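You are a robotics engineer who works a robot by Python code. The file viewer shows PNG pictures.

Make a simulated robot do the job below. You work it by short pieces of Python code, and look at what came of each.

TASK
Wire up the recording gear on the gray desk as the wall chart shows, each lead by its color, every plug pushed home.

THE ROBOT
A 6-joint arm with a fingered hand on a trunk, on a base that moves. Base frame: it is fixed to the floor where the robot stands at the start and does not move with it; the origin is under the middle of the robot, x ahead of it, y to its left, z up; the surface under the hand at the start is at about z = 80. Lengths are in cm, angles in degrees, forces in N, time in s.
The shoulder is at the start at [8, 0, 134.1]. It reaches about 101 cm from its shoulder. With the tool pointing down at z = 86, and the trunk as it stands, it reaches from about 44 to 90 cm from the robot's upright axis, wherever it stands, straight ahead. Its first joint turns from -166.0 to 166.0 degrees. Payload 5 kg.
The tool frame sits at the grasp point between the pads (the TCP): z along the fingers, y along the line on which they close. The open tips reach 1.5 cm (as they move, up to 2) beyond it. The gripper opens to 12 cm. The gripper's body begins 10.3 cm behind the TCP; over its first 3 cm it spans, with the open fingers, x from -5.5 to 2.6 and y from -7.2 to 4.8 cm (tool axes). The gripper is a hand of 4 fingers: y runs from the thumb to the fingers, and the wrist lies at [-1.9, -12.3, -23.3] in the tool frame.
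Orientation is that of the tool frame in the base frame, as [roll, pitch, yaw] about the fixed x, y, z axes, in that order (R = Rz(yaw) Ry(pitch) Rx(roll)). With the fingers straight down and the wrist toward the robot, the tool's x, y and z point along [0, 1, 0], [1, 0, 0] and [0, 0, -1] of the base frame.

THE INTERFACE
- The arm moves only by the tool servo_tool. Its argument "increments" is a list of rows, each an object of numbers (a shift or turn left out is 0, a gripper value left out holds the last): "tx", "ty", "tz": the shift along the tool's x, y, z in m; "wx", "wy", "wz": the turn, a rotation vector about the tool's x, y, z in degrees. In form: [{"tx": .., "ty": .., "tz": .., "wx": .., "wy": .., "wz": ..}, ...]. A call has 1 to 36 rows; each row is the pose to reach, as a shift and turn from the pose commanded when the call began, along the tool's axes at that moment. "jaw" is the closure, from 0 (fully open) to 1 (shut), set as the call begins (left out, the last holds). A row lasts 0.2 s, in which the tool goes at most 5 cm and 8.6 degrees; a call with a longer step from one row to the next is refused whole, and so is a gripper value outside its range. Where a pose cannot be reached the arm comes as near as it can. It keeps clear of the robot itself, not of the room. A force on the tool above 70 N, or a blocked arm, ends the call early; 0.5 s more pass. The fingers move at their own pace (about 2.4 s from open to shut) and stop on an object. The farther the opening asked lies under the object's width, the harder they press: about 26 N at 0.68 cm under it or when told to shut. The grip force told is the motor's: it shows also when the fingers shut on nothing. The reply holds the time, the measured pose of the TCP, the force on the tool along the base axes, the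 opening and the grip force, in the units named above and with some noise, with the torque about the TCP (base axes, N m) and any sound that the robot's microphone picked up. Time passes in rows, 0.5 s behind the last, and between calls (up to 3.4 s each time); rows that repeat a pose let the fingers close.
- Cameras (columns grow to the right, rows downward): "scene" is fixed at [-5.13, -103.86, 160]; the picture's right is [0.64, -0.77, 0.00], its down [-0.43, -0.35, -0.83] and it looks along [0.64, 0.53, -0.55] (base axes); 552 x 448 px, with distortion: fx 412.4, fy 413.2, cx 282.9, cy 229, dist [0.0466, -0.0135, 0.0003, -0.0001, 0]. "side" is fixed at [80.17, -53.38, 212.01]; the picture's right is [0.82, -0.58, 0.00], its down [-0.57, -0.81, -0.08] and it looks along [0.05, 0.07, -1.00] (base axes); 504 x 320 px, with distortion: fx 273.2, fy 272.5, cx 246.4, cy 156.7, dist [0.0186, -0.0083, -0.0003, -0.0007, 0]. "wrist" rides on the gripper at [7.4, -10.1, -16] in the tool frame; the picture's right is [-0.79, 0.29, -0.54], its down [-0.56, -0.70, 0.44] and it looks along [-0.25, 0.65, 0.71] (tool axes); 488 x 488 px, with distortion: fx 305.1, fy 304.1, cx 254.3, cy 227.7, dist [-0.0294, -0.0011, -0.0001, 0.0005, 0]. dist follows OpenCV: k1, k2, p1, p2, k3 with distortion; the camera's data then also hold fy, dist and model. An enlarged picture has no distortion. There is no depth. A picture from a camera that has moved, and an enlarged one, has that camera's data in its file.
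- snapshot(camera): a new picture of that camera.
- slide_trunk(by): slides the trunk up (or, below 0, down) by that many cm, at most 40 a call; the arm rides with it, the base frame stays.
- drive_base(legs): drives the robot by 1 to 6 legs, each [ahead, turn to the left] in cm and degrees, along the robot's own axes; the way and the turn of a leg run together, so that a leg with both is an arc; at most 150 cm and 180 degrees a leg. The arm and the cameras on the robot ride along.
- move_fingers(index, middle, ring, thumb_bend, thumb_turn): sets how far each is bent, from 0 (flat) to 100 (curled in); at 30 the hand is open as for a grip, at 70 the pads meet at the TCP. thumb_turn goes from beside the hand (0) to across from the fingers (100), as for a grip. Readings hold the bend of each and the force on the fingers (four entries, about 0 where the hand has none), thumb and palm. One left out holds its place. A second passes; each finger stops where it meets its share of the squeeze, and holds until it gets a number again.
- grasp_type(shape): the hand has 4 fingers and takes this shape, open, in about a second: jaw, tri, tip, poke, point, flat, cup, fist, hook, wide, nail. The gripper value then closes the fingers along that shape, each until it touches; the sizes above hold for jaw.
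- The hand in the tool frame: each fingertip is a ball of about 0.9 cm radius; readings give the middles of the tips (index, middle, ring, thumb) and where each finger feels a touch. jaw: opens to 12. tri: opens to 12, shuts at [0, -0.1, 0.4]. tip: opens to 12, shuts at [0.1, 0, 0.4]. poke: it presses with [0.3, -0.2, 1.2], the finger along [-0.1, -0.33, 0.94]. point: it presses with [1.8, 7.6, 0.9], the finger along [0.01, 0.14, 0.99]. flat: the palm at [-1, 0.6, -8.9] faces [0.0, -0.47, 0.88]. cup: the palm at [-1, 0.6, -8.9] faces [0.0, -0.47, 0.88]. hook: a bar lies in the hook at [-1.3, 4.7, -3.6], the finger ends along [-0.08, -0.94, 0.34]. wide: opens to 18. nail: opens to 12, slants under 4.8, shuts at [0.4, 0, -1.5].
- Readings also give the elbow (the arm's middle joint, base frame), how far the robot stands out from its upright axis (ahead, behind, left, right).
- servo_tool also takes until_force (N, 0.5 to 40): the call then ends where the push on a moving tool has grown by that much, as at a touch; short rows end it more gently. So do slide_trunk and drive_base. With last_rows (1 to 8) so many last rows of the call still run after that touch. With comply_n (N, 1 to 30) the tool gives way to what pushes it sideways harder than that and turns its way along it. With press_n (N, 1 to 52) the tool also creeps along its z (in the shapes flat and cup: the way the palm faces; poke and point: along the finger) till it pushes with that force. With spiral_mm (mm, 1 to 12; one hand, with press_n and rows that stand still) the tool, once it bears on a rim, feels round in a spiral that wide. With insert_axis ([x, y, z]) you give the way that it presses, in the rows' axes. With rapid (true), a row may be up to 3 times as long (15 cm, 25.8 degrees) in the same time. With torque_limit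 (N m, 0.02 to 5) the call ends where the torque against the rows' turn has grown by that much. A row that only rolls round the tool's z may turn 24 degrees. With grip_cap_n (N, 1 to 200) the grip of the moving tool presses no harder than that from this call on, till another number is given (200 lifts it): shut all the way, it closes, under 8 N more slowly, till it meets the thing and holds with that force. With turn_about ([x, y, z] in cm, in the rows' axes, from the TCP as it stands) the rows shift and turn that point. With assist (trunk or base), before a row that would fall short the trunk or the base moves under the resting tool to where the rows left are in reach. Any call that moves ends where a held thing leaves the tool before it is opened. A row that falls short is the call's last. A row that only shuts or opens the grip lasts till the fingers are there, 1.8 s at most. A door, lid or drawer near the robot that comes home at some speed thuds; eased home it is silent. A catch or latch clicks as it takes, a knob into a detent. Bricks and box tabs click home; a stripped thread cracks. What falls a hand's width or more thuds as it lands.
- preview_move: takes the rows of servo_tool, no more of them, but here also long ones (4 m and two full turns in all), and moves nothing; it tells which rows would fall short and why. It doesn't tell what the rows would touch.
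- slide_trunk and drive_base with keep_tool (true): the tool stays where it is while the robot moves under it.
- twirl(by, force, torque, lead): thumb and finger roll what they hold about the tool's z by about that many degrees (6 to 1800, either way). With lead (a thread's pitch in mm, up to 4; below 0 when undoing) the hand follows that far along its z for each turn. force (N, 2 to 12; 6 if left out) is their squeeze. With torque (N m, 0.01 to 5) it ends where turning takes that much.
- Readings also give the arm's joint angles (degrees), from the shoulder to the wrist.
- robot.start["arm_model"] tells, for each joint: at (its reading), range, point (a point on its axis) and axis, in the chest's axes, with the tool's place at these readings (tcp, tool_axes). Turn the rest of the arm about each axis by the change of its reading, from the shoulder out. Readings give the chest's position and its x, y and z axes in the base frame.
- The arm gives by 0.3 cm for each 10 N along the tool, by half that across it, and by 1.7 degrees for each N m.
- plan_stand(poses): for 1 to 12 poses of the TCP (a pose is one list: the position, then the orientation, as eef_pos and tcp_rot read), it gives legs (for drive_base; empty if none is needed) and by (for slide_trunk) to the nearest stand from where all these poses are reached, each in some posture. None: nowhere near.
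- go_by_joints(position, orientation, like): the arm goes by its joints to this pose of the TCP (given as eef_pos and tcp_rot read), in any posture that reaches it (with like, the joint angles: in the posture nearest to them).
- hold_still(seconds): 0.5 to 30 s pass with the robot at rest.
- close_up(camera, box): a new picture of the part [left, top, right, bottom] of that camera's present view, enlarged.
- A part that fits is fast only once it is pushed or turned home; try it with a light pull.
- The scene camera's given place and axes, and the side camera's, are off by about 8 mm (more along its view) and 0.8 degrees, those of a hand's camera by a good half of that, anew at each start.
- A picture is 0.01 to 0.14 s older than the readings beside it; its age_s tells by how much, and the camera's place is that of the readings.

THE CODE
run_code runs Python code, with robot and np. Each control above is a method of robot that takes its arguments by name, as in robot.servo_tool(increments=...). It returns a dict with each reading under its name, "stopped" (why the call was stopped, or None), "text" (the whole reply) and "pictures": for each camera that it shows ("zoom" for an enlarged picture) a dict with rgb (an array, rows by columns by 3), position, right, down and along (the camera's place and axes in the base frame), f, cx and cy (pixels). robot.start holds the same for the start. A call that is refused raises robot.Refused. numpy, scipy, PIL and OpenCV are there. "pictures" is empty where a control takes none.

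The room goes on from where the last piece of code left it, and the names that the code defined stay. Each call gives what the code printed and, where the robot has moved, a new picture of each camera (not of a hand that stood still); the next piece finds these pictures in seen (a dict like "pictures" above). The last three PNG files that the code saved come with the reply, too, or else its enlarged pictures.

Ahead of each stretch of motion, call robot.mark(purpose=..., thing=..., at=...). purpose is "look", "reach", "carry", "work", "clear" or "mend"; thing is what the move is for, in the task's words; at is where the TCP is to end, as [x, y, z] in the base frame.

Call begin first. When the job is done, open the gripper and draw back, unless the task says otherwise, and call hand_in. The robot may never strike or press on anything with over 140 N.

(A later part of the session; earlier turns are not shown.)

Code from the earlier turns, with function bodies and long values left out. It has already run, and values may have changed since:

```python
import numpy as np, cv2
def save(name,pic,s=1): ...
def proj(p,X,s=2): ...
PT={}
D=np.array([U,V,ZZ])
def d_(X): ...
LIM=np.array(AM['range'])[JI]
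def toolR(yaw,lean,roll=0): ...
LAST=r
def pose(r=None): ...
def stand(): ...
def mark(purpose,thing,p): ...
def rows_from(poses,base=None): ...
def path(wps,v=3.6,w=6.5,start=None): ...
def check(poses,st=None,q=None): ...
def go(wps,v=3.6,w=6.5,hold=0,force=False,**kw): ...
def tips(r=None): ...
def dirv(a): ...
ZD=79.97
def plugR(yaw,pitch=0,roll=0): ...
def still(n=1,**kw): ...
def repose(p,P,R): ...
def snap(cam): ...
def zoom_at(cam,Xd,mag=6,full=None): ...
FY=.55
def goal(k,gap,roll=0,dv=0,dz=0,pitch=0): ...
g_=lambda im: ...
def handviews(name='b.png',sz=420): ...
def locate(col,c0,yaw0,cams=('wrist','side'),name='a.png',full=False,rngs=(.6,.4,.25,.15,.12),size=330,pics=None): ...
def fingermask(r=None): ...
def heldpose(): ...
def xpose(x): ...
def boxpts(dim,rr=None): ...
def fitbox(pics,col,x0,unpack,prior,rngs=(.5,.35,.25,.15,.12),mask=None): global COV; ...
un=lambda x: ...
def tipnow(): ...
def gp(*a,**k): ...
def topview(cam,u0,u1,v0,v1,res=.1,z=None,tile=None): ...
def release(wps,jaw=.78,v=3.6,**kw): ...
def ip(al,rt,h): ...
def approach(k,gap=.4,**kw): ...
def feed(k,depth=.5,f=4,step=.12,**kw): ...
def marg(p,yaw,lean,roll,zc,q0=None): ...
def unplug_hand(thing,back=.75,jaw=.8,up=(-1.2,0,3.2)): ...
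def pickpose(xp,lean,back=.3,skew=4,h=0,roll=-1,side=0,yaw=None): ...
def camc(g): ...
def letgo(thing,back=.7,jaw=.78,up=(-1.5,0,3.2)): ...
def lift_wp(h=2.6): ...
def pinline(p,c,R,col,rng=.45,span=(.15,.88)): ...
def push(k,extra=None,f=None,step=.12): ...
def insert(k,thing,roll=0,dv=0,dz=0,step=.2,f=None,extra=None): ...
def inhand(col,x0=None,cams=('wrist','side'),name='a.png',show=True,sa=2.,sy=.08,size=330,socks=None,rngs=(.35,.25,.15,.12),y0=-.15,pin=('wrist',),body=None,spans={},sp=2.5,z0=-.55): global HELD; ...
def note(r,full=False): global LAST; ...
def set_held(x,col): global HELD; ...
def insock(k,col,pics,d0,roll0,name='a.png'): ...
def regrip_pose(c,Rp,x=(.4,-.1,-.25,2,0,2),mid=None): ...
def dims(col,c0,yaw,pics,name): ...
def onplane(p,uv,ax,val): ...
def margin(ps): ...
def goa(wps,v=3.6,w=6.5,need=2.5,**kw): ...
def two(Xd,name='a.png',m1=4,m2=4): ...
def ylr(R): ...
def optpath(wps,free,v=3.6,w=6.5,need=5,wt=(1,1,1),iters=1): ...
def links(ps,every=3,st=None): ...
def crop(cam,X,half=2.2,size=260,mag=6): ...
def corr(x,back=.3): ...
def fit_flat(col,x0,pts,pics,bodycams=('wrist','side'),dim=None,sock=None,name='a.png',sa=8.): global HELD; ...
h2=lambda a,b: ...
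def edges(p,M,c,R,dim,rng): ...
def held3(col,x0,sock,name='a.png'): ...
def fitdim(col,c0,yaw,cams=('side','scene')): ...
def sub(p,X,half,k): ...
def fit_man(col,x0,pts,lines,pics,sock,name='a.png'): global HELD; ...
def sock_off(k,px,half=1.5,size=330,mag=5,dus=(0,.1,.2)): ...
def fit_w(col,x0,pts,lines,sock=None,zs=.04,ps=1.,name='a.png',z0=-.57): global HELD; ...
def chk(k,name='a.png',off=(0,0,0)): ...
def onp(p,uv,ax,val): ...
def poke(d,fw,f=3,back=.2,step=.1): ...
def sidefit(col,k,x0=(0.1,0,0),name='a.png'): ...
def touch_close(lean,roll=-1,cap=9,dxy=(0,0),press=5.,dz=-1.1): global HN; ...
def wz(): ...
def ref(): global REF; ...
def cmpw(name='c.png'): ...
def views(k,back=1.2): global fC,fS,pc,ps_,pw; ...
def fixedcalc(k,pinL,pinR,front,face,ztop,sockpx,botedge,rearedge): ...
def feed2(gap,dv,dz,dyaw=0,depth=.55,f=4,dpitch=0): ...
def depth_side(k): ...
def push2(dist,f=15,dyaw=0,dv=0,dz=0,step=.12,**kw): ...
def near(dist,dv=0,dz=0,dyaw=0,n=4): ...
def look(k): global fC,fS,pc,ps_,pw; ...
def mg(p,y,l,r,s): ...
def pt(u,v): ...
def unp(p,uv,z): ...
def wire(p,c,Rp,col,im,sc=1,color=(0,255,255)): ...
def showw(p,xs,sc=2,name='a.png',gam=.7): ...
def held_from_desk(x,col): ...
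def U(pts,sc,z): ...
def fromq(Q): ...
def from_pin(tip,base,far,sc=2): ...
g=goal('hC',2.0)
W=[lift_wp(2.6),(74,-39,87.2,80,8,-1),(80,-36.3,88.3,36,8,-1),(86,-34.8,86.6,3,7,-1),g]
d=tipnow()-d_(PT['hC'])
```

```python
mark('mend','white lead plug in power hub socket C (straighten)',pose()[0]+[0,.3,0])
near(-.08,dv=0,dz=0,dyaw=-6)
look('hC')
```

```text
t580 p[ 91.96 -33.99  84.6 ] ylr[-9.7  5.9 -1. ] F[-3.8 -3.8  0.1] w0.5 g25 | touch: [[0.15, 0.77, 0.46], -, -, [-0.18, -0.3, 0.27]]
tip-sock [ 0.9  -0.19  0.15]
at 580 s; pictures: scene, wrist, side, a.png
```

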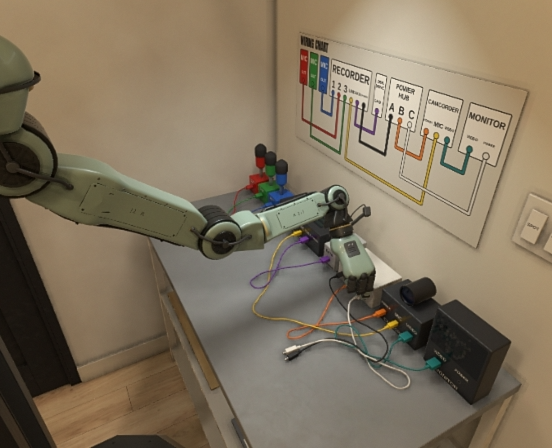

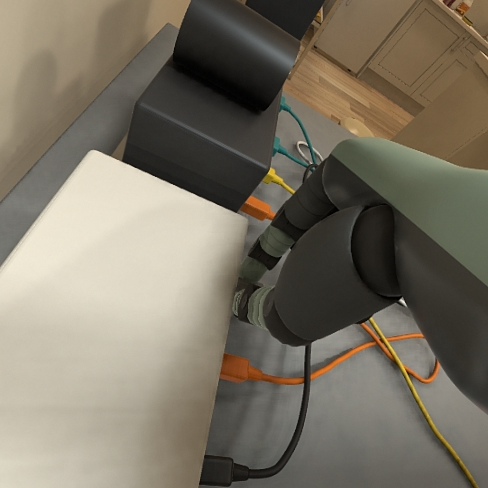

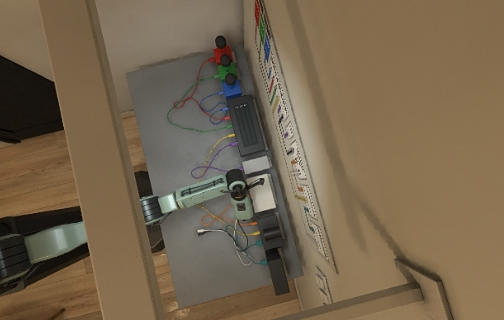

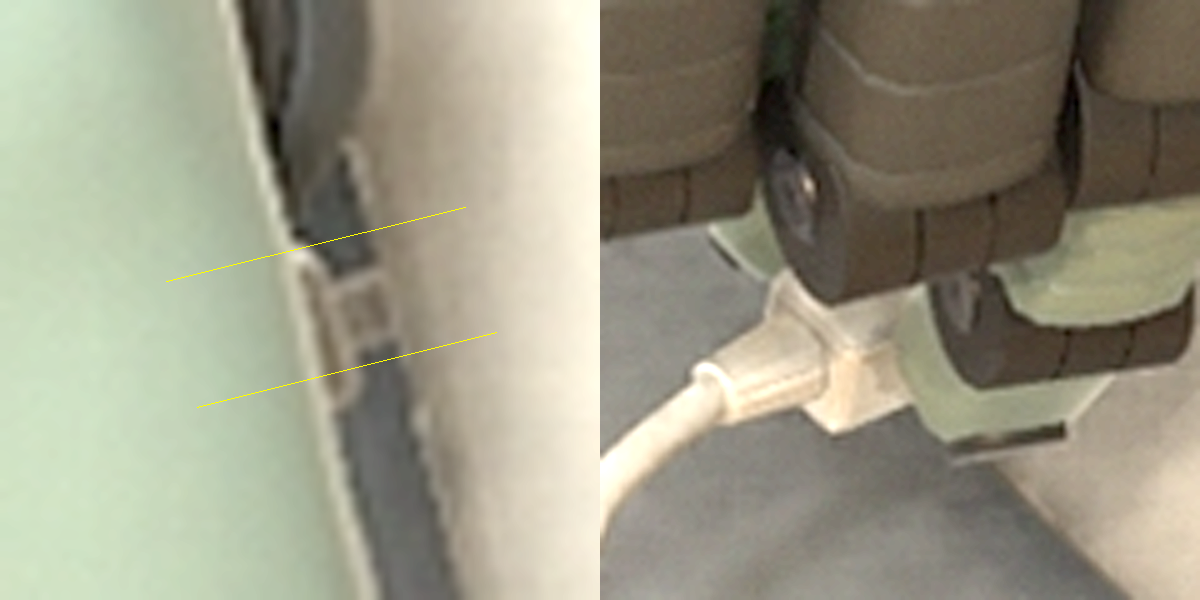

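```python
S_=d_(PT['hC']); c=S_+dirv(FY)*(.55-1.0-1.375)+[0,-.05,0]
ims=[]
for cam,sc,h in (('scene',7,42),('side',10,30)):
    p=zoom_at(cam,c,6); uv=proj(p,np.array([c])@D,1)[0]
    im=cv2.resize(g_(p['rgb']),None,fx=sc,fy=sc,interpolation=cv2.INTER_CUBIC); wire(p,c,plugR(FY),'wh',im,sc,(0,255,255))
    x0,y0=(uv*sc).astype(int); ims.append(im[y0-290:y0+290,x0-290:x0+290])
save('a.png',np.hstack(ims))
a,b=tips(); print(a-c,b-c, LAST['wrist_torque'], LAST['finger forces'])
```

```text
[ 0.06 -1.15  0.76] [-0.13  1.36  0.8 ] [-0.01, 0.02, -0.04] [26.9, 0.0, 0.0, 0.1, 23.1, 0.0]
at 580 s; pictures: a.png
```

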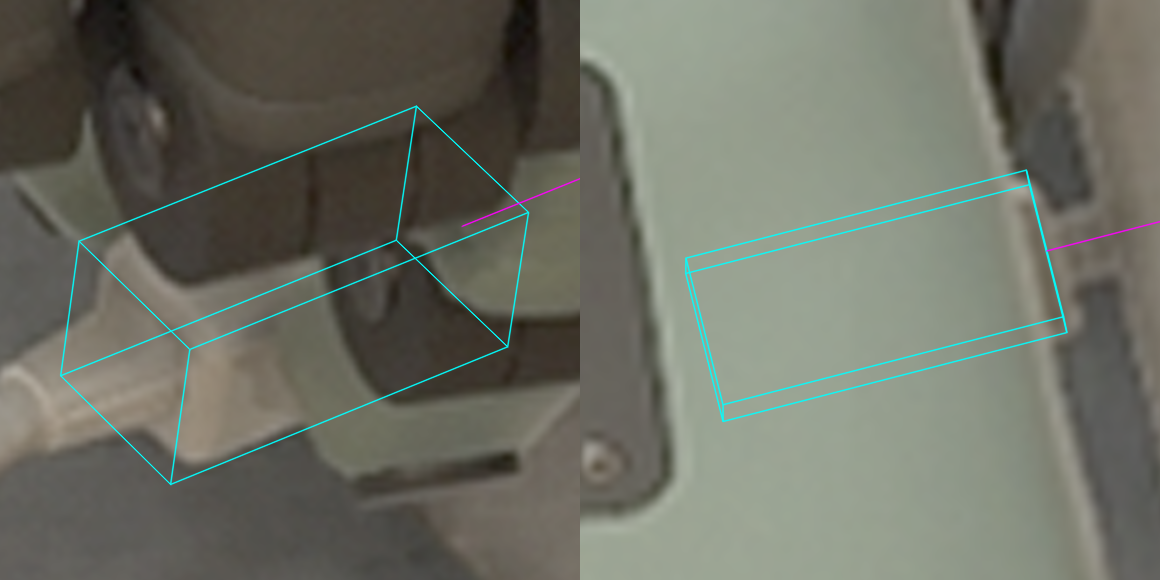

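```python
P,R=pose()
r=note(robot.servo_tool(increments=rows_from([(P-dirv(FY)*.12,R)]*3),jaw=.85))
def cmpideal(k,dep,col,dv=0,name='a.png'):
    S_=d_(PT[k]); c=S_+dirv(FY)*(dep-1.0-1.375)+[0,dv,0]; ims=[]
    for cam,sc in (('scene',7),('side',10)):
        p=zoom_at(cam,c,6); uv=proj(p,np.array([c])@D,1)[0]
        im=cv2.resize(g_(p['rgb']),None,fx=sc,fy=sc,interpolation=cv2.INTER_CUBIC); wire(p,c,plugR(FY),col,im,sc,(0,255,255))
        x0,y0=(uv*sc).astype(int); ims.append(im[y0-290:y0+290,x0-290:x0+290])
    save(name,np.hstack(ims)); a,b=tips(); print('tips-c',(a-c).round(2),(b-c).round(2)); return c
c=cmpideal('hC',.55,'wh',-.05)
```

```text
t581 p[ 91.88 -33.99  84.5 ] ylr[-9.5  5.9 -1. ] F[-0.5 -0.4  0.5] w2.0 g0
tips-c [-0.29 -1.53  0.65] [0.17 2.18 0.81]
at 581 s; pictures: scene, wrist, side, a.png
```

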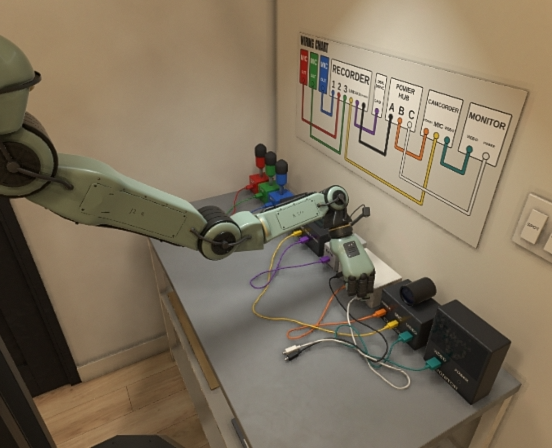

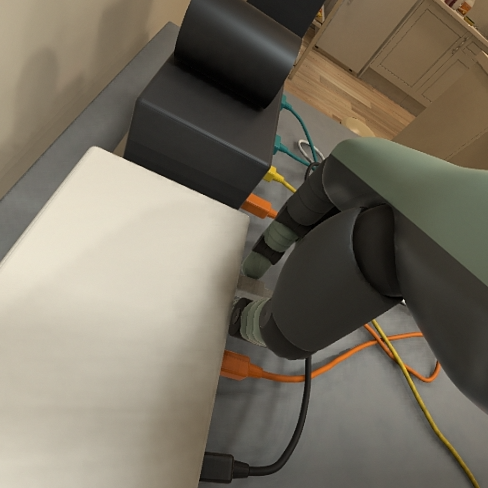

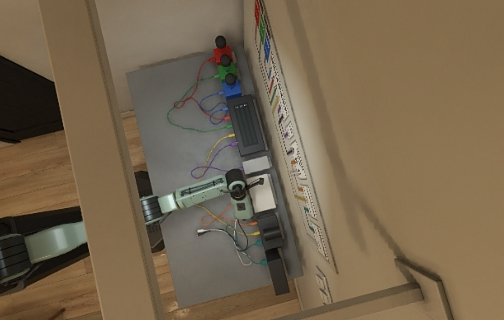

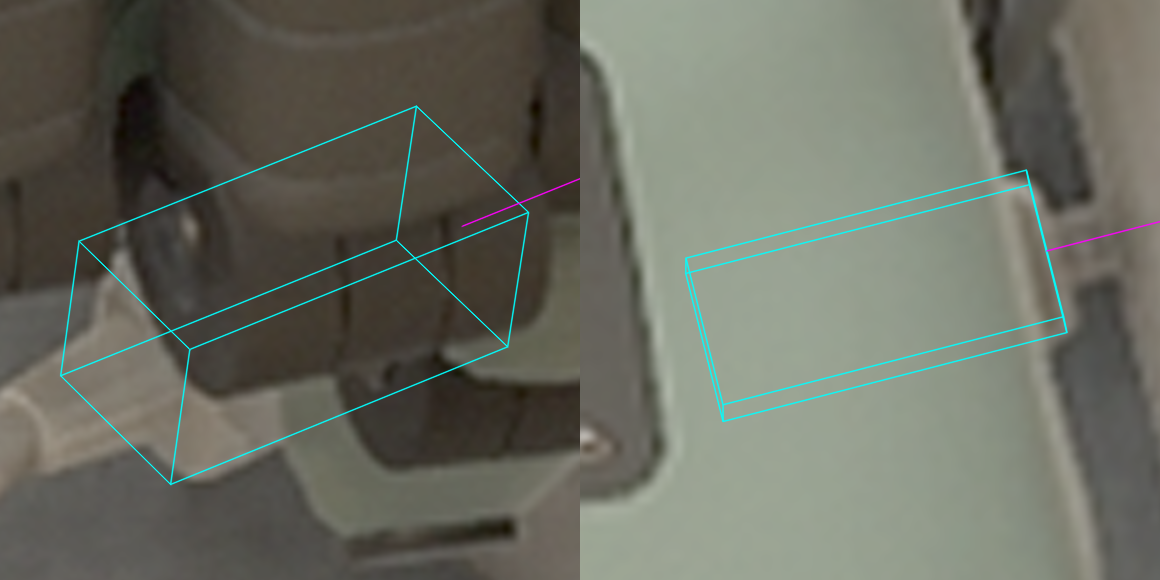

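```python
P,R=pose(); y=ylr(R)
T=P+np.array([-.3,-.24,-.45]); 
ps=[(P+(T-P)*k,toolR(y[0]+4*k,y[1],y[2])) for k in (.4,.8,1)]
r=note(robot.servo_tool(increments=rows_from(ps)))
r=still(5,jaw=1,grip_cap_n=16)
print([l for l in r['text'].split('\n') if 'mean' in l or 'torque' in l])
c=cmpideal('hC',.55,'wh',-.05)
```

```text
t583 p[ 91.73 -34.11  83.99] ylr[-5.8  5.8 -1. ] F[-0.4 -0.5 -0.5] w2.0 g0
t585 p[ 91.7  -34.14  83.96] ylr[-5.8  5.8 -1. ] F[-1.1 -1.1  0.9] w0.7 g16 | touch: [[0.0, 0.76, 0.49], -, -, [0.04, -0.44, 0.41]]
['mean force: [-0.57, -0.4, 0.14]', 'wrist_torque: [0.0, -0.01, -0.02]']
tips-c [-0.21 -1.24  0.01] [-0.19  1.33  0.16]
at 585 s; pictures: scene, wrist, side, a.png
```

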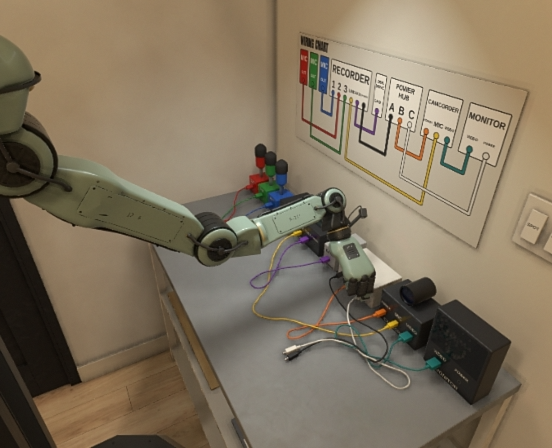

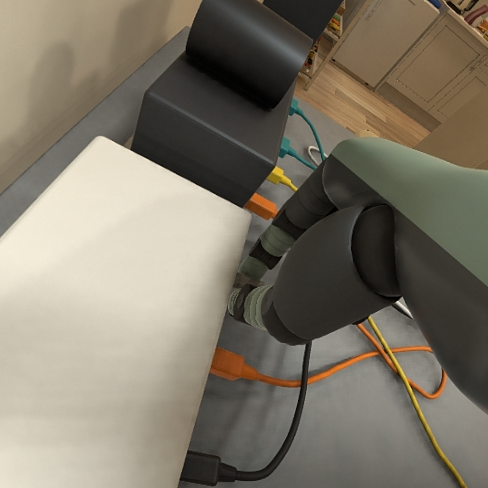

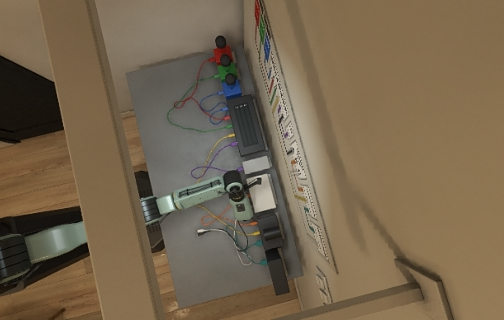

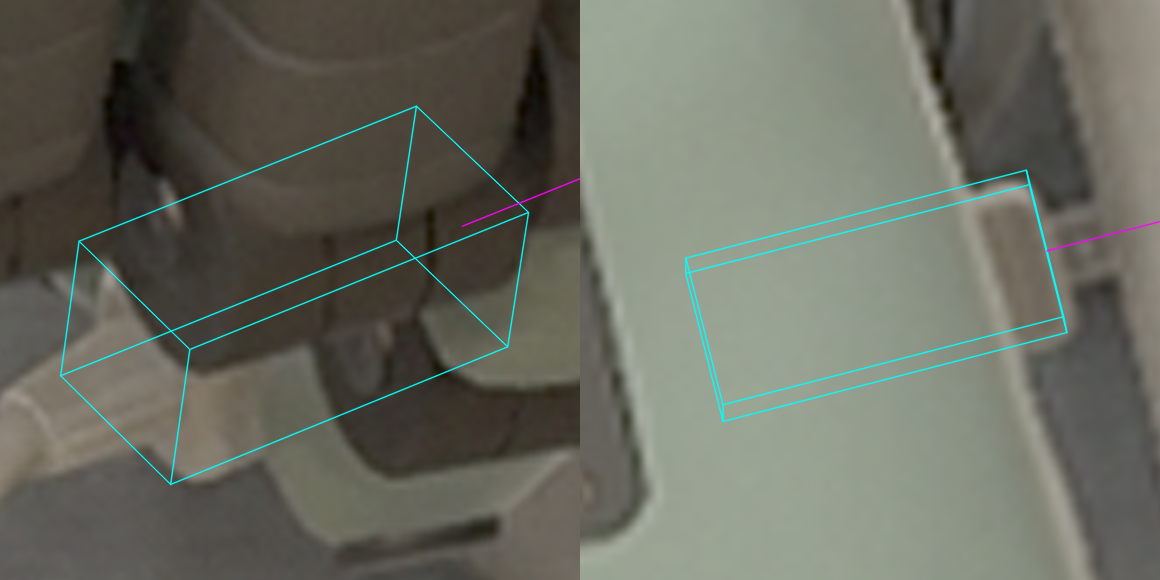

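```python
mark('work','white lead plug into power hub socket C',pose()[0]+[.5,0,0])
r=push2(1.15,f=18,dv=.08,dz=.08,grip_cap_n=200)
c=cmpideal('hC',1.0,'wh',-.05)
```

```text
t588 p[ 92.03 -34.11  83.96] ylr[-5.8  5.6 -1. ] F[-14.4  -1.1   1.2] w0.6 g25 | touch: [[0.09, 0.94, 0.49], -, -, [-0.23, -0.26, 0.33]]
tips-c [-0.33 -1.21  0.  ] [-0.63  1.12  0.36]
at 588 s; pictures: scene, wrist, side, a.png
```

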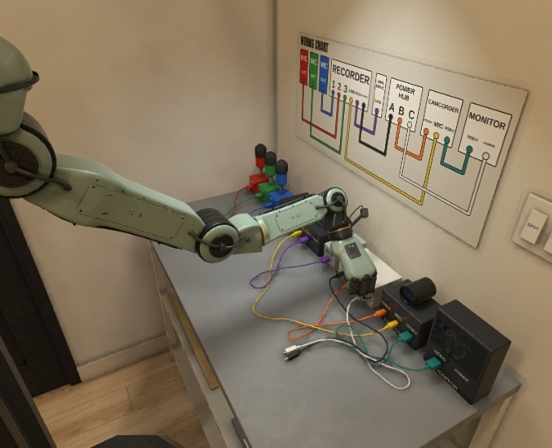

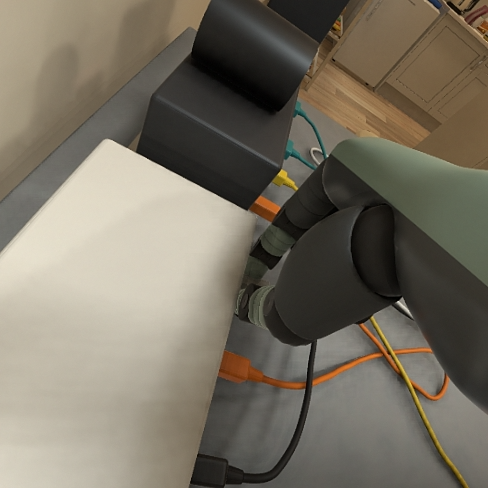

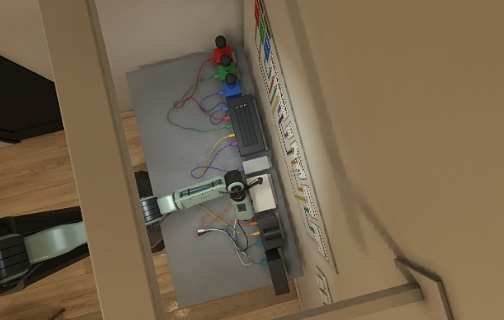

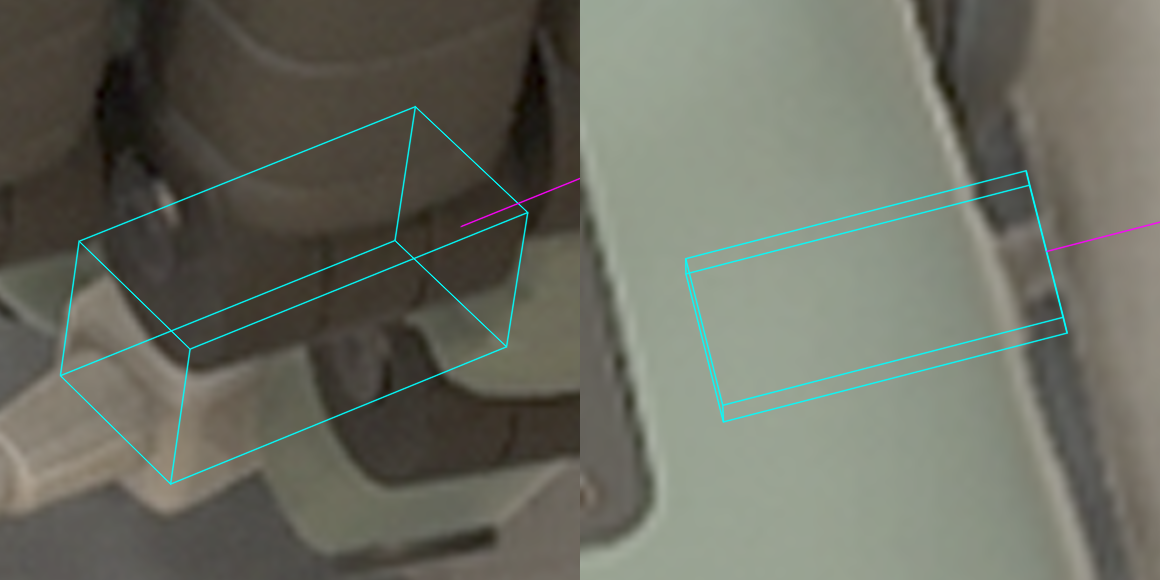

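```python
print(D@np.array(LAST['wrist_torque']),LAST['finger forces'])
r=push2(.5,f=8,dv=.22,dz=.08,step=.08)
print(D@np.array(LAST['wrist_torque']),LAST['finger forces'])
c=cmpideal('hC',1.0,'wh',-.05)
```

```text
[ 0.01  0.03 -0.11] [23.4, 0.0, 0.0, 0.1, 23.9, 0.0]
t589 p[ 92.32 -33.86  84.21] ylr[-5.9  5.5 -1. ] F[-16.2  -2.2  -0.2] w0.7 g26 | touch: [[0.07, 0.9, 0.6], -, -, [-0.13, -0.29, 0.21]] | heard: snap
[-0.    0.06 -0.06] [25.6, 0.0, 0.0, 0.0, 23.5, 0.1]
tips-c [-0.08 -1.07  0.24] [-0.27  1.4   0.46]
at 589 s; pictures: scene, wrist, side, a.png
```

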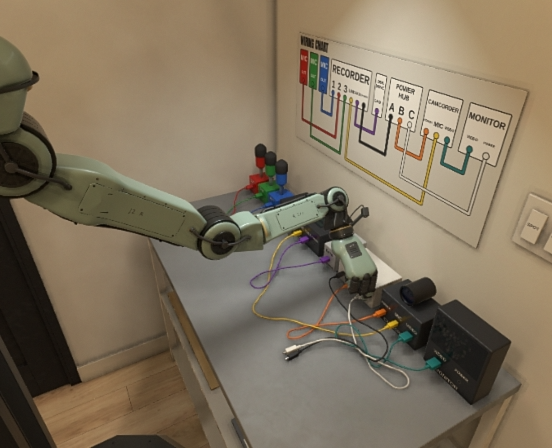

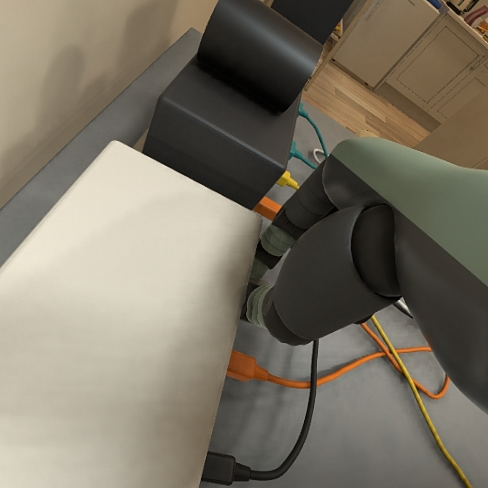

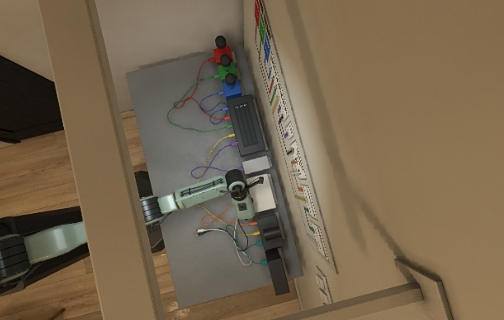

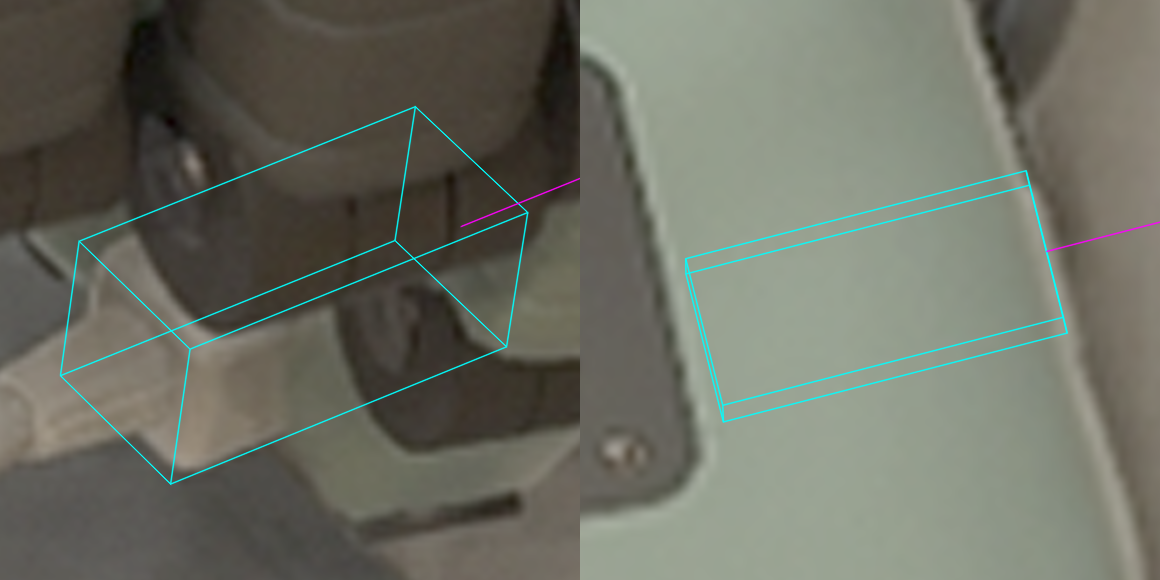

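```python
a=topview('scene',60,76,-48,-34,res=.025); b=topview('side',60,76,-48,-34,res=.025)
save('a.png',np.hstack([a,b]))
save('b.png',topview('scene',62,96,-66,-30,res=.04))
save('c.png',topview('side',62,96,-66,-30,res=.04))
print(LIM, stand())
```

```text
[[-164.  164.]
 [ -66.  124.]
 [   2.  147.]
 [-164.  164.]
 [-115.  115.]
 [-172.  172.]] (np.float64(16.20168379271744), np.float64(-27.06974773212335), np.float64(1.6117247488583772), np.float64(135.38))
at 589 s; pictures: a.png, b.png, c.png
```

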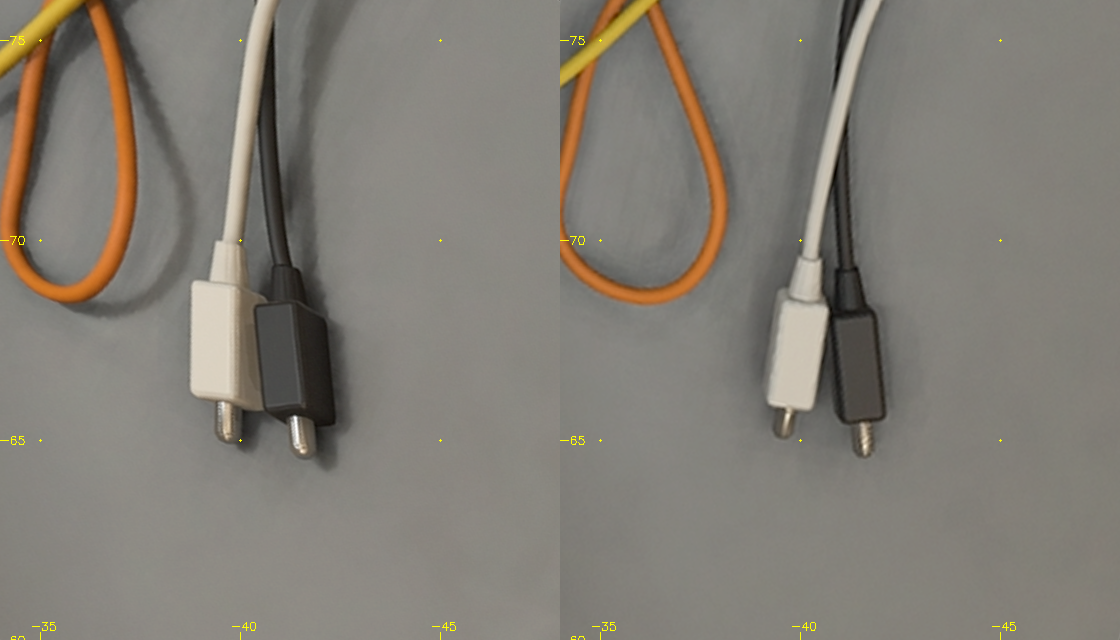

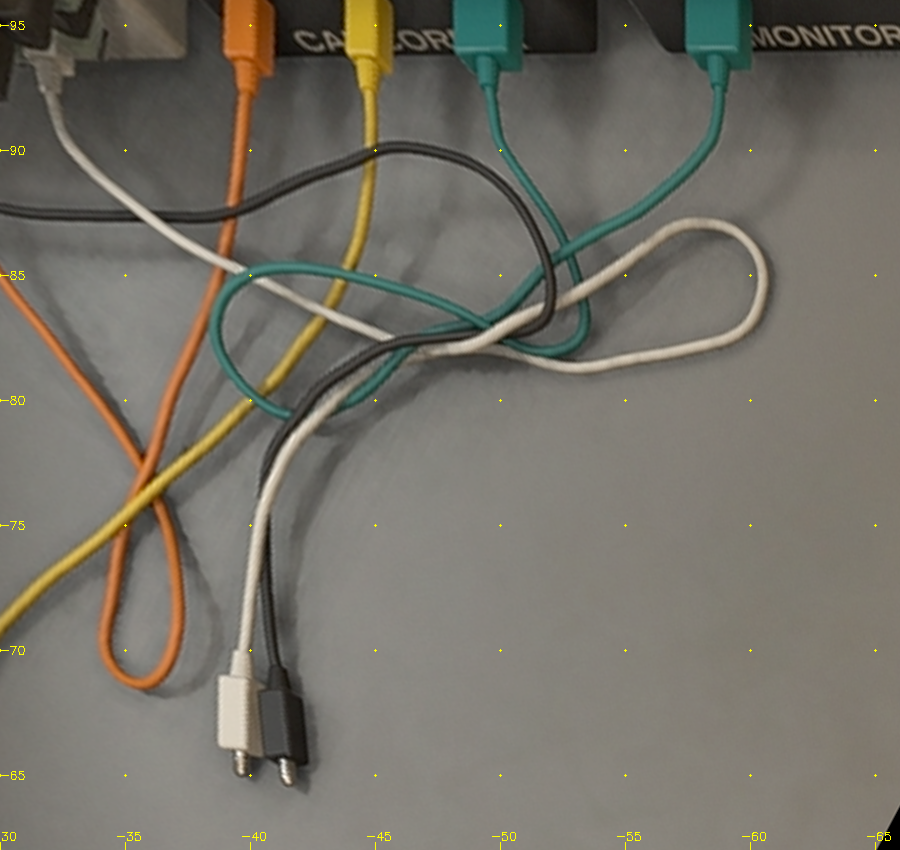

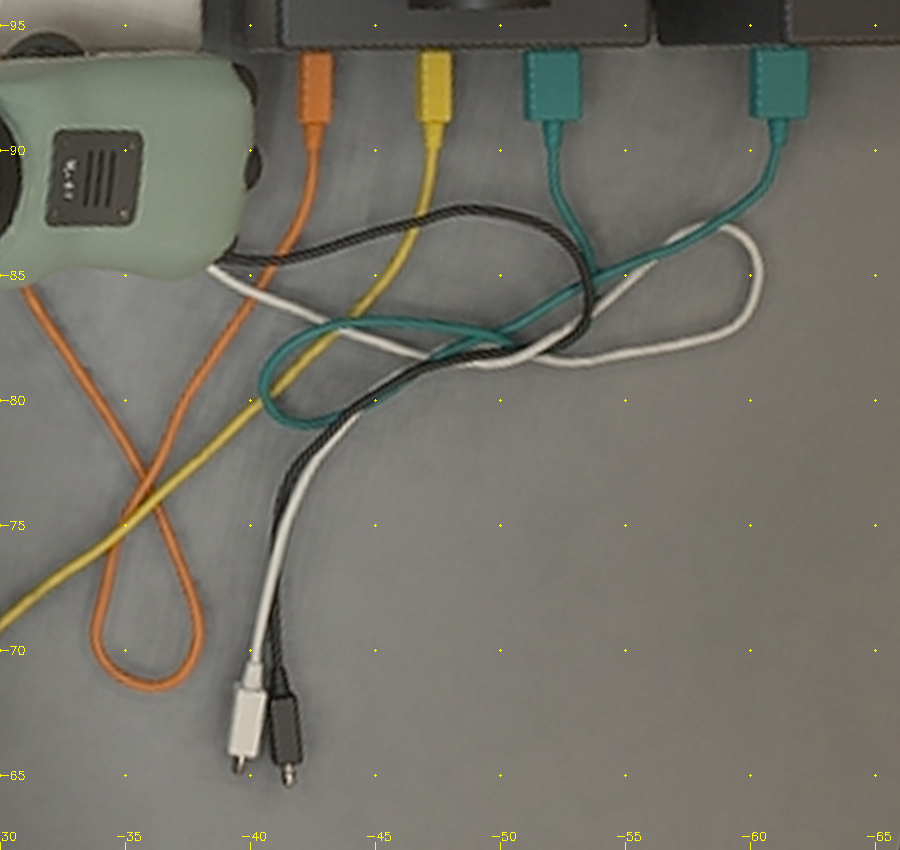

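```python
st=stand()
for dz in (-4,0,4,8,12,16):
    s=list(st); s[3]+=dz; out=[]
    for x,l in (([67.2,-39.9,173],9),([67.2,-39.9,155],9),([66.9,-41.5,185],6)):
        p=pickpose(x,l,skew=6); out.append(mg(np.array(p[:3]),*p[3:],s))
    for k,l in (('rP',6),('oP',9)):
        S_=d_(PT[k]); out.append(k+' '+mg(S_+[-1.8,0,.85],-5,l,-1,s))
    print(dz,out)
for du,dv in ((-4,0),(-8,0),(5,0),(10,0),(0,-10),(0,-20),(8,-15)):
  for dz in (0,8,14):
    s=list(st); s[3]+=dz; s[0]+=du; s[1]+=dv; out=[]
    for x,l in (([67.2,-39.9,173],9),([66.9,-41.5,185],6)):
        p=pickpose(x,l,skew=6); out.append(mg(np.array(p[:3]),*p[3:],s))
    for k,l in (('rP',6),('oP',9)):
        S_=d_(PT[k]); out.append(k+' '+mg(S_+[-1.8,0,.85],-5,l,-1,s))
    print(du,dv,dz,out)
```

```text
-4 ['-8(86,-123)', '-1(94,-116)', '-12(83,-127)', 'rP --', 'oP 35(37,-73)']
0 ['-3(81,-118)', '3(89,-111)', '-7(78,-122)', 'rP --', 'oP 22(24,-64)']
4 ['1(75,-113)', '8(83,-106)', '-2(72,-117)', 'rP --', 'oP --']
8 ['6(68,-108)', '13(76,-101)', '3(64,-111)', 'rP --', 'oP --']
12 ['12(59,-102)', '19(69,-95)', '9(55,-105)', 'rP --', 'oP --']
16 ['20(48,-94)', '25(59,-89)', '17(43,-97)', 'rP --', 'oP --']
-4 0 0 ['0(72,-114)', '-3(69,-118)', 'rP --', 'oP --']
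-4 0 8 ['11(58,-103)', '8(54,-106)', 'rP --', 'oP --']
-4 0 14 ['22(41,-92)', '20(34,-94)', 'rP --', 'oP --']
-8 0 0 ['4(62,-110)', '1(58,-113)', 'rP --', 'oP --']
-8 0 8 ['16(44,-98)', '14(38,-100)', 'rP --', 'oP --']
-8 0 14 ['--', '--', 'rP --', 'oP --']
5 0 0 ['-8(90,-123)', '-12(88,-127)', 'rP 10(38,-104)', 'oP 39(52,-75)']
5 0 8 ['2(78,-112)', '-1(75,-116)', 'rP --', 'oP 29(31,-61)']
5 0 14 ['11(66,-103)', '7(63,-107)', 'rP --', 'oP --']
10 0 0 ['-11(98,-126)', '-16(96,-131)', 'rP 2(58,-112)', 'oP 34(68,-80)']
10 0 8 ['-1(86,-116)', '-5(84,-120)', 'rP 14(41,-100)', 'oP 46(53,-68)']
10 0 14 ['7(75,-107)', '3(73,-111)', 'rP --', 'oP 34(36,-57)']
0 -10 0 ['0(90,-114)', '-4(88,-119)', 'rP --', 'oP 36(46,-78)']
0 -10 8 ['10(78,-104)', '5(75,-109)', 'rP --', 'oP --']
0 -10 14 ['18(66,-96)', '14(63,-100)', 'rP --', 'oP --']
0 -20 0 ['6(95,-108)', '1(93,-113)', 'rP --', 'oP 28(53,-86)']
0 -20 8 ['16(83,-98)', '11(81,-103)', 'rP --', 'oP 31(33,-73)']
0 -20 14 ['24(72,-90)', '19(69,-95)', 'rP --', 'oP --']
8 -15 0 ['-1(107,-116)', '-6(105,-121)', 'rP --', 'oP 24(76,-90)']
8 -15 8 ['8(95,-106)', '3(93,-111)', 'rP --', 'oP 34(63,-80)']
8 -15 14 ['16(85,-98)', '11(83,-103)', 'rP --', 'oP 43(49,-71)']
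at 589 s; pictures: none, as the robot has not moved
```

```python
r=letgo('white lead',back=.85,jaw=.80,up=(-3.0,0,2.4))
xW2=np.array([67.2,-39.9,173.])
pk=pickpose(xW2,9,back=.3,h=2.0,side=-1.2,skew=6)
mark('reach','white lead, second plug',pickpose(xW2,9,back=.5,skew=6)[:3])
r=note(robot.slide_trunk(by=10))
W=[(82,-36,95,45,7,-1),(71,-38.3,88.5,135,9,-1),pk]
ps=path(W); check(ps); links(ps)
```

```text
t590 p[ 92.28 -33.75  84.08] ylr[-5.4  6.  -1. ] F[-3.7 -1.4 -2.2] w0.7 g26 | touch: [[0.24, 0.88, 0.52], -, -, [0.1, -0.24, 0.3]]
n 6 margin 13 [  -4.   38.   65.  -39. -102.   94.] err 0.00 maxdq 5 elbow z 106 end [  -4.   38.   65.  -39. -102.   94.]
t594 p[ 89.29 -33.67  86.62] ylr[-5.5  6.2 -0.8] F[ 0.  -0.6 -0.5] w2.6 g0
t595 p[ 89.46 -33.82  96.43] ylr[-5.5  6.  -0.9] F[ 0.6 -0.2 -0.6] w2.6 g0
n 29 margin 7 [  31.   22.   70.   36. -108.  -97.] err 0.01 maxdq 8 elbow z 106 end [  31.   22.   70.   36. -108.  -97.]
0 [ 89. -34.  96.] [-4.  6. -1.] [  -4.   37.   66.  -39. -101.   93.] elb [ 52. -24. 115.] wr [ 86. -21. 119.] cam [ 96. -24. 113.]
3 [ 86. -35.  96.] [14.  6. -1.] [ -2.  26.  84. -36. -95.  74.] elb [ 46. -25. 111.] wr [ 79. -24. 119.] cam [ 89. -23. 113.]
6 [ 84. -36.  95.] [33.  7. -1.] [  2.  17.  97. -27. -87.  53.] elb [ 40. -27. 108.] wr [ 73. -27. 118.] cam [ 83. -24. 112.]
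9 [ 81. -36.  95.] [52.  7. -1.] [  9.  11. 104. -14. -79.  31.] elb [ 36. -28. 106.] wr [ 68. -32. 117.] cam [ 76. -26. 111.]
12 [ 79. -37.  94.] [71.  8. -1.] [ 16.   8. 107.   4. -76.   7.] elb [ 34. -29. 106.] wr [ 65. -37. 116.] cam [ 70. -29. 110.]
15 [ 76. -37.  92.] [90.  8. -1.] [ 24.   8. 105.  20. -79. -18.] elb [ 33. -30. 106.] wr [ 64. -43. 115.] cam [ 66. -32. 109.]
18 [ 74. -38.  91.] [109.   9.  -1.] [ 29.  10.  99.  32. -87. -39.] elb [ 34. -32. 106.] wr [ 64. -47. 113.] cam [ 62. -37. 108.]
21 [ 72. -38.  89.] [129.   9.  -1.] [ 32.  14.  91.  38. -95. -59.] elb [ 36. -33. 107.] wr [ 65. -50. 112.] cam [ 61. -41. 106.]
24 [ 70. -38.  87.] [148.   9.  -1.] [  32.   18.   82.   39. -103.  -77.] elb [ 38. -35. 108.] wr [ 68. -52. 109.] cam [ 60. -45. 104.]
27 [ 68. -39.  84.] [165.   9.  -1.] [  31.   21.   71.   36. -108.  -95.] elb [ 40. -36. 109.] wr [ 70. -52. 106.] cam [ 61. -48. 101.]
28 [ 68. -39.  83.] [167.   9.  -1.] [  31.   22.   70.   36. -108.  -97.] elb [ 41. -36. 109.] wr [ 70. -52. 106.] cam [ 61. -48. 100.]
at 595 s; pictures: scene, wrist, side
```

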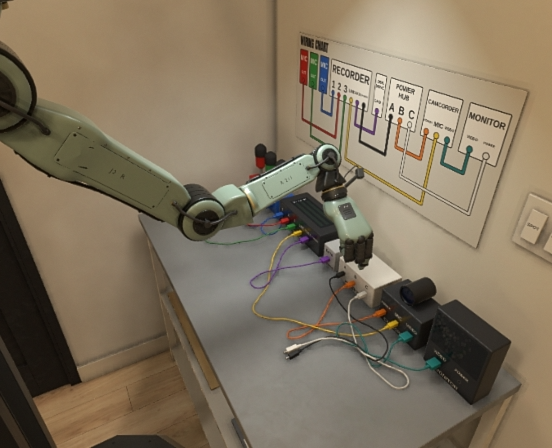

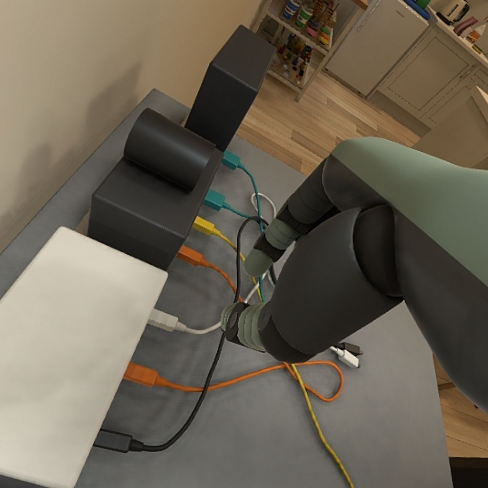

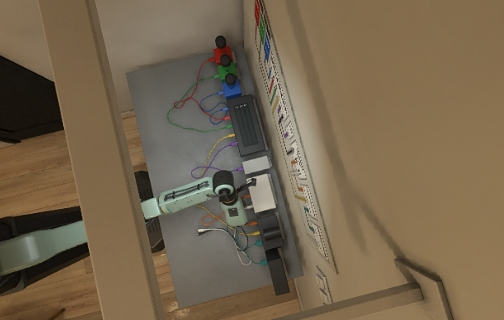

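```python
S_=d_(PT['hC'])
save('b.png',np.hstack([crop('wrist',S_-[1.4,0,0],half=2.8,size=420),crop('scene',S_-[1.4,0,0],half=2.8,size=420)]))
xf=locate('wh',[67.2,-39.9,80.65],[173,-3,0],cams=('scene','side'),full=True,size=450,rngs=(.3,.2,.15,.12))
```

```text
wh [ 67.53 -39.8   80.81 173.63  -9.36   8.16] [44, 82]
at 595 s; pictures: b.png, a.png
```

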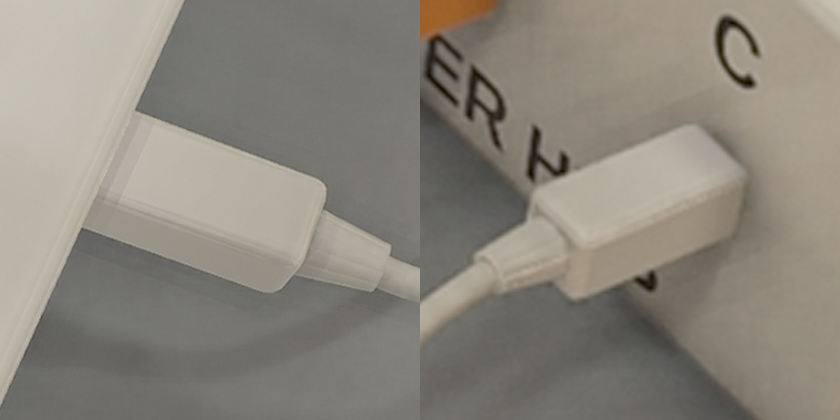

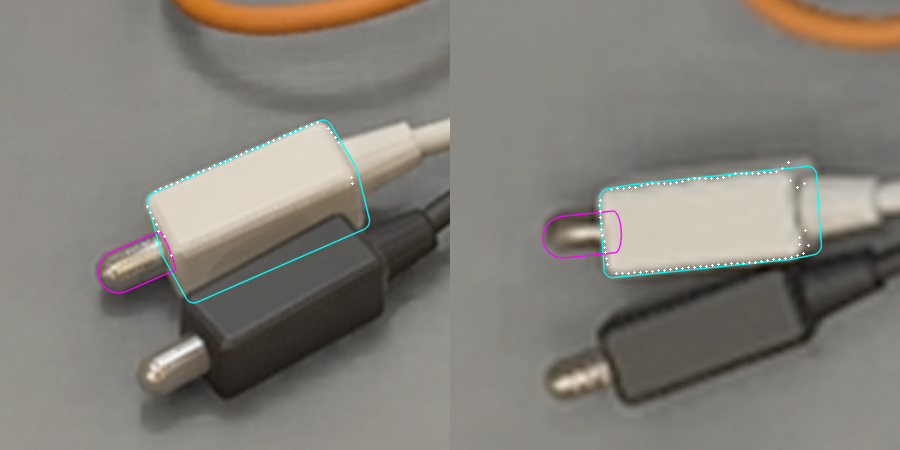

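```python
xW2=np.array([67.45,-39.85,173.5])
pk=pickpose(xW2,8,back=-1.6,h=1.6,side=-1.05,skew=5.5)
W=[(82,-36,95,45,7,-1),(70,-38.2,88,135,8,-1),pk]
r=goa(W,jaw=.85)
n=dirv(xW2[2]-90); e=dirv(xW2[2]); c0=np.r_[xW2[:2],0]
a,b=tips(); print(a.round(2),b.round(2),[(((q-c0)@e).round(2),((q-c0)@n).round(2)) for q in (a,b)])
pw=zoom_at('wrist',[66.8,-40.5,80.6],3.8)
im=cv2.resize(g_(pw['rgb']),None,fx=1.8,fy=1.8,interpolation=cv2.INTER_CUBIC)
wire(pw,xf[:3],plugR(*xf[3:]),'wh',im,1.8); wire(pw,np.array([66.95,-41.45,ZD+.58]),plugR(185),'bk',im,1.8); save('a.png',im)
```

```text
n 29 margin 6 [  31.   19.   73.   36. -109.  -98.] err 0.01 maxdq 8 elbow z 105 end [  31.   19.   73.   36. -109.  -98.]
t601 p[ 66.12 -38.55  83.03] ylr[168.2   8.   -1.1] F[-0.5 -0.4 -1.3] w1.8 g0
[ 66.26 -36.69  82.63] [ 65.67 -40.41  82.71] [(np.float64(1.54), np.float64(3.01)), (np.float64(1.71), np.float64(-0.76))]
at 601 s; pictures: scene, wrist, side, a.png
```

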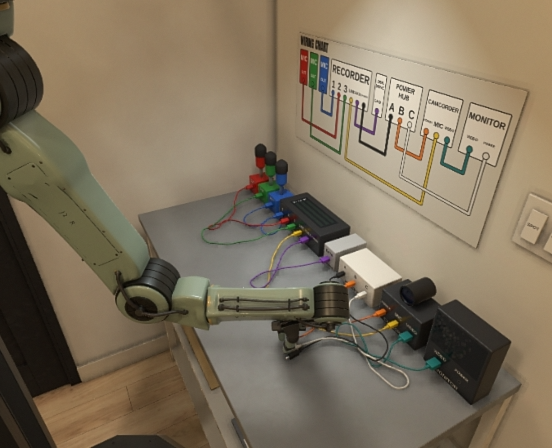

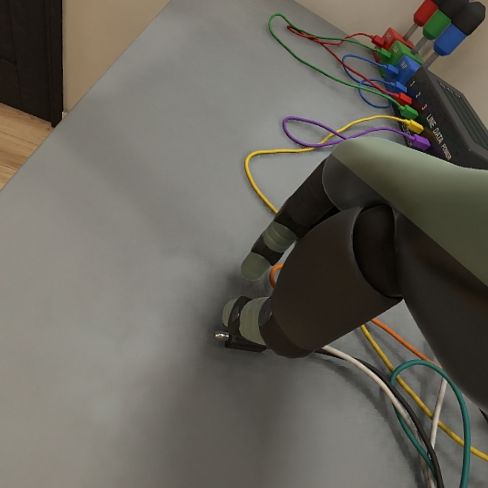

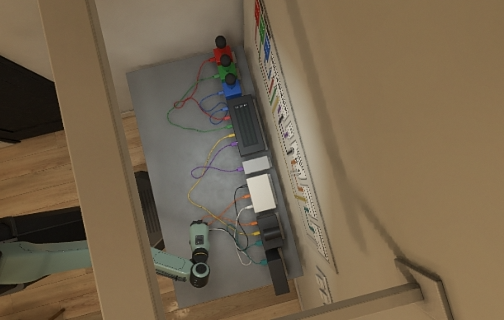

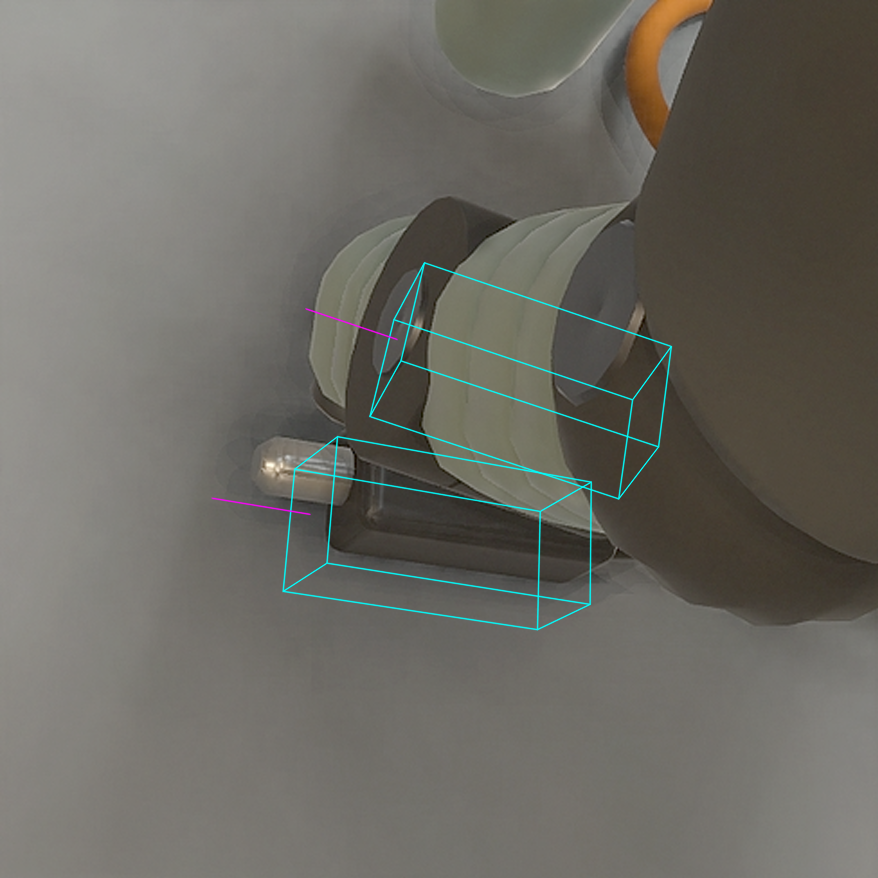

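```python
ims=[]
for cam,sc in (('scene',4.5),('side',8)):
    c=np.array([66.6,-40.3,81.]); p=zoom_at(cam,c,6); uv=proj(p,np.array([c])@D,1)[0]
    im=cv2.resize(g_(p['rgb']),None,fx=sc,fy=sc,interpolation=cv2.INTER_CUBIC)
    wire(p,xf[:3],plugR(*xf[3:]),'wh',im,sc); wire(p,np.array([66.95,-41.45,ZD+.58]),plugR(185),'bk',im,sc)
    for q in tips():
        u_=(proj(p,np.array([q])@D,1)[0]*sc).astype(int); rr=int(.9*p['f']/np.linalg.norm(D@np.array(p['position'])-q)*sc); cv2.circle(im,tuple(u_.tolist()),rr,(255,255,0),1)
    x0,y0=(uv*sc).astype(int); ims.append(im[y0-300:y0+300,x0-300:x0+300])
save('a.png',np.hstack(ims))
print(U([(252,463),(352,478)],1.8,ZD+.57), U([(368,527),(575,555)],1.8,ZD+1.1))
```

```text
[[ 64.92 -41.24]
 [ 65.95 -41.13]] [[ 66.01 -41.72]
 [ 68.2  -41.47]]
at 601 s; pictures: a.png
```

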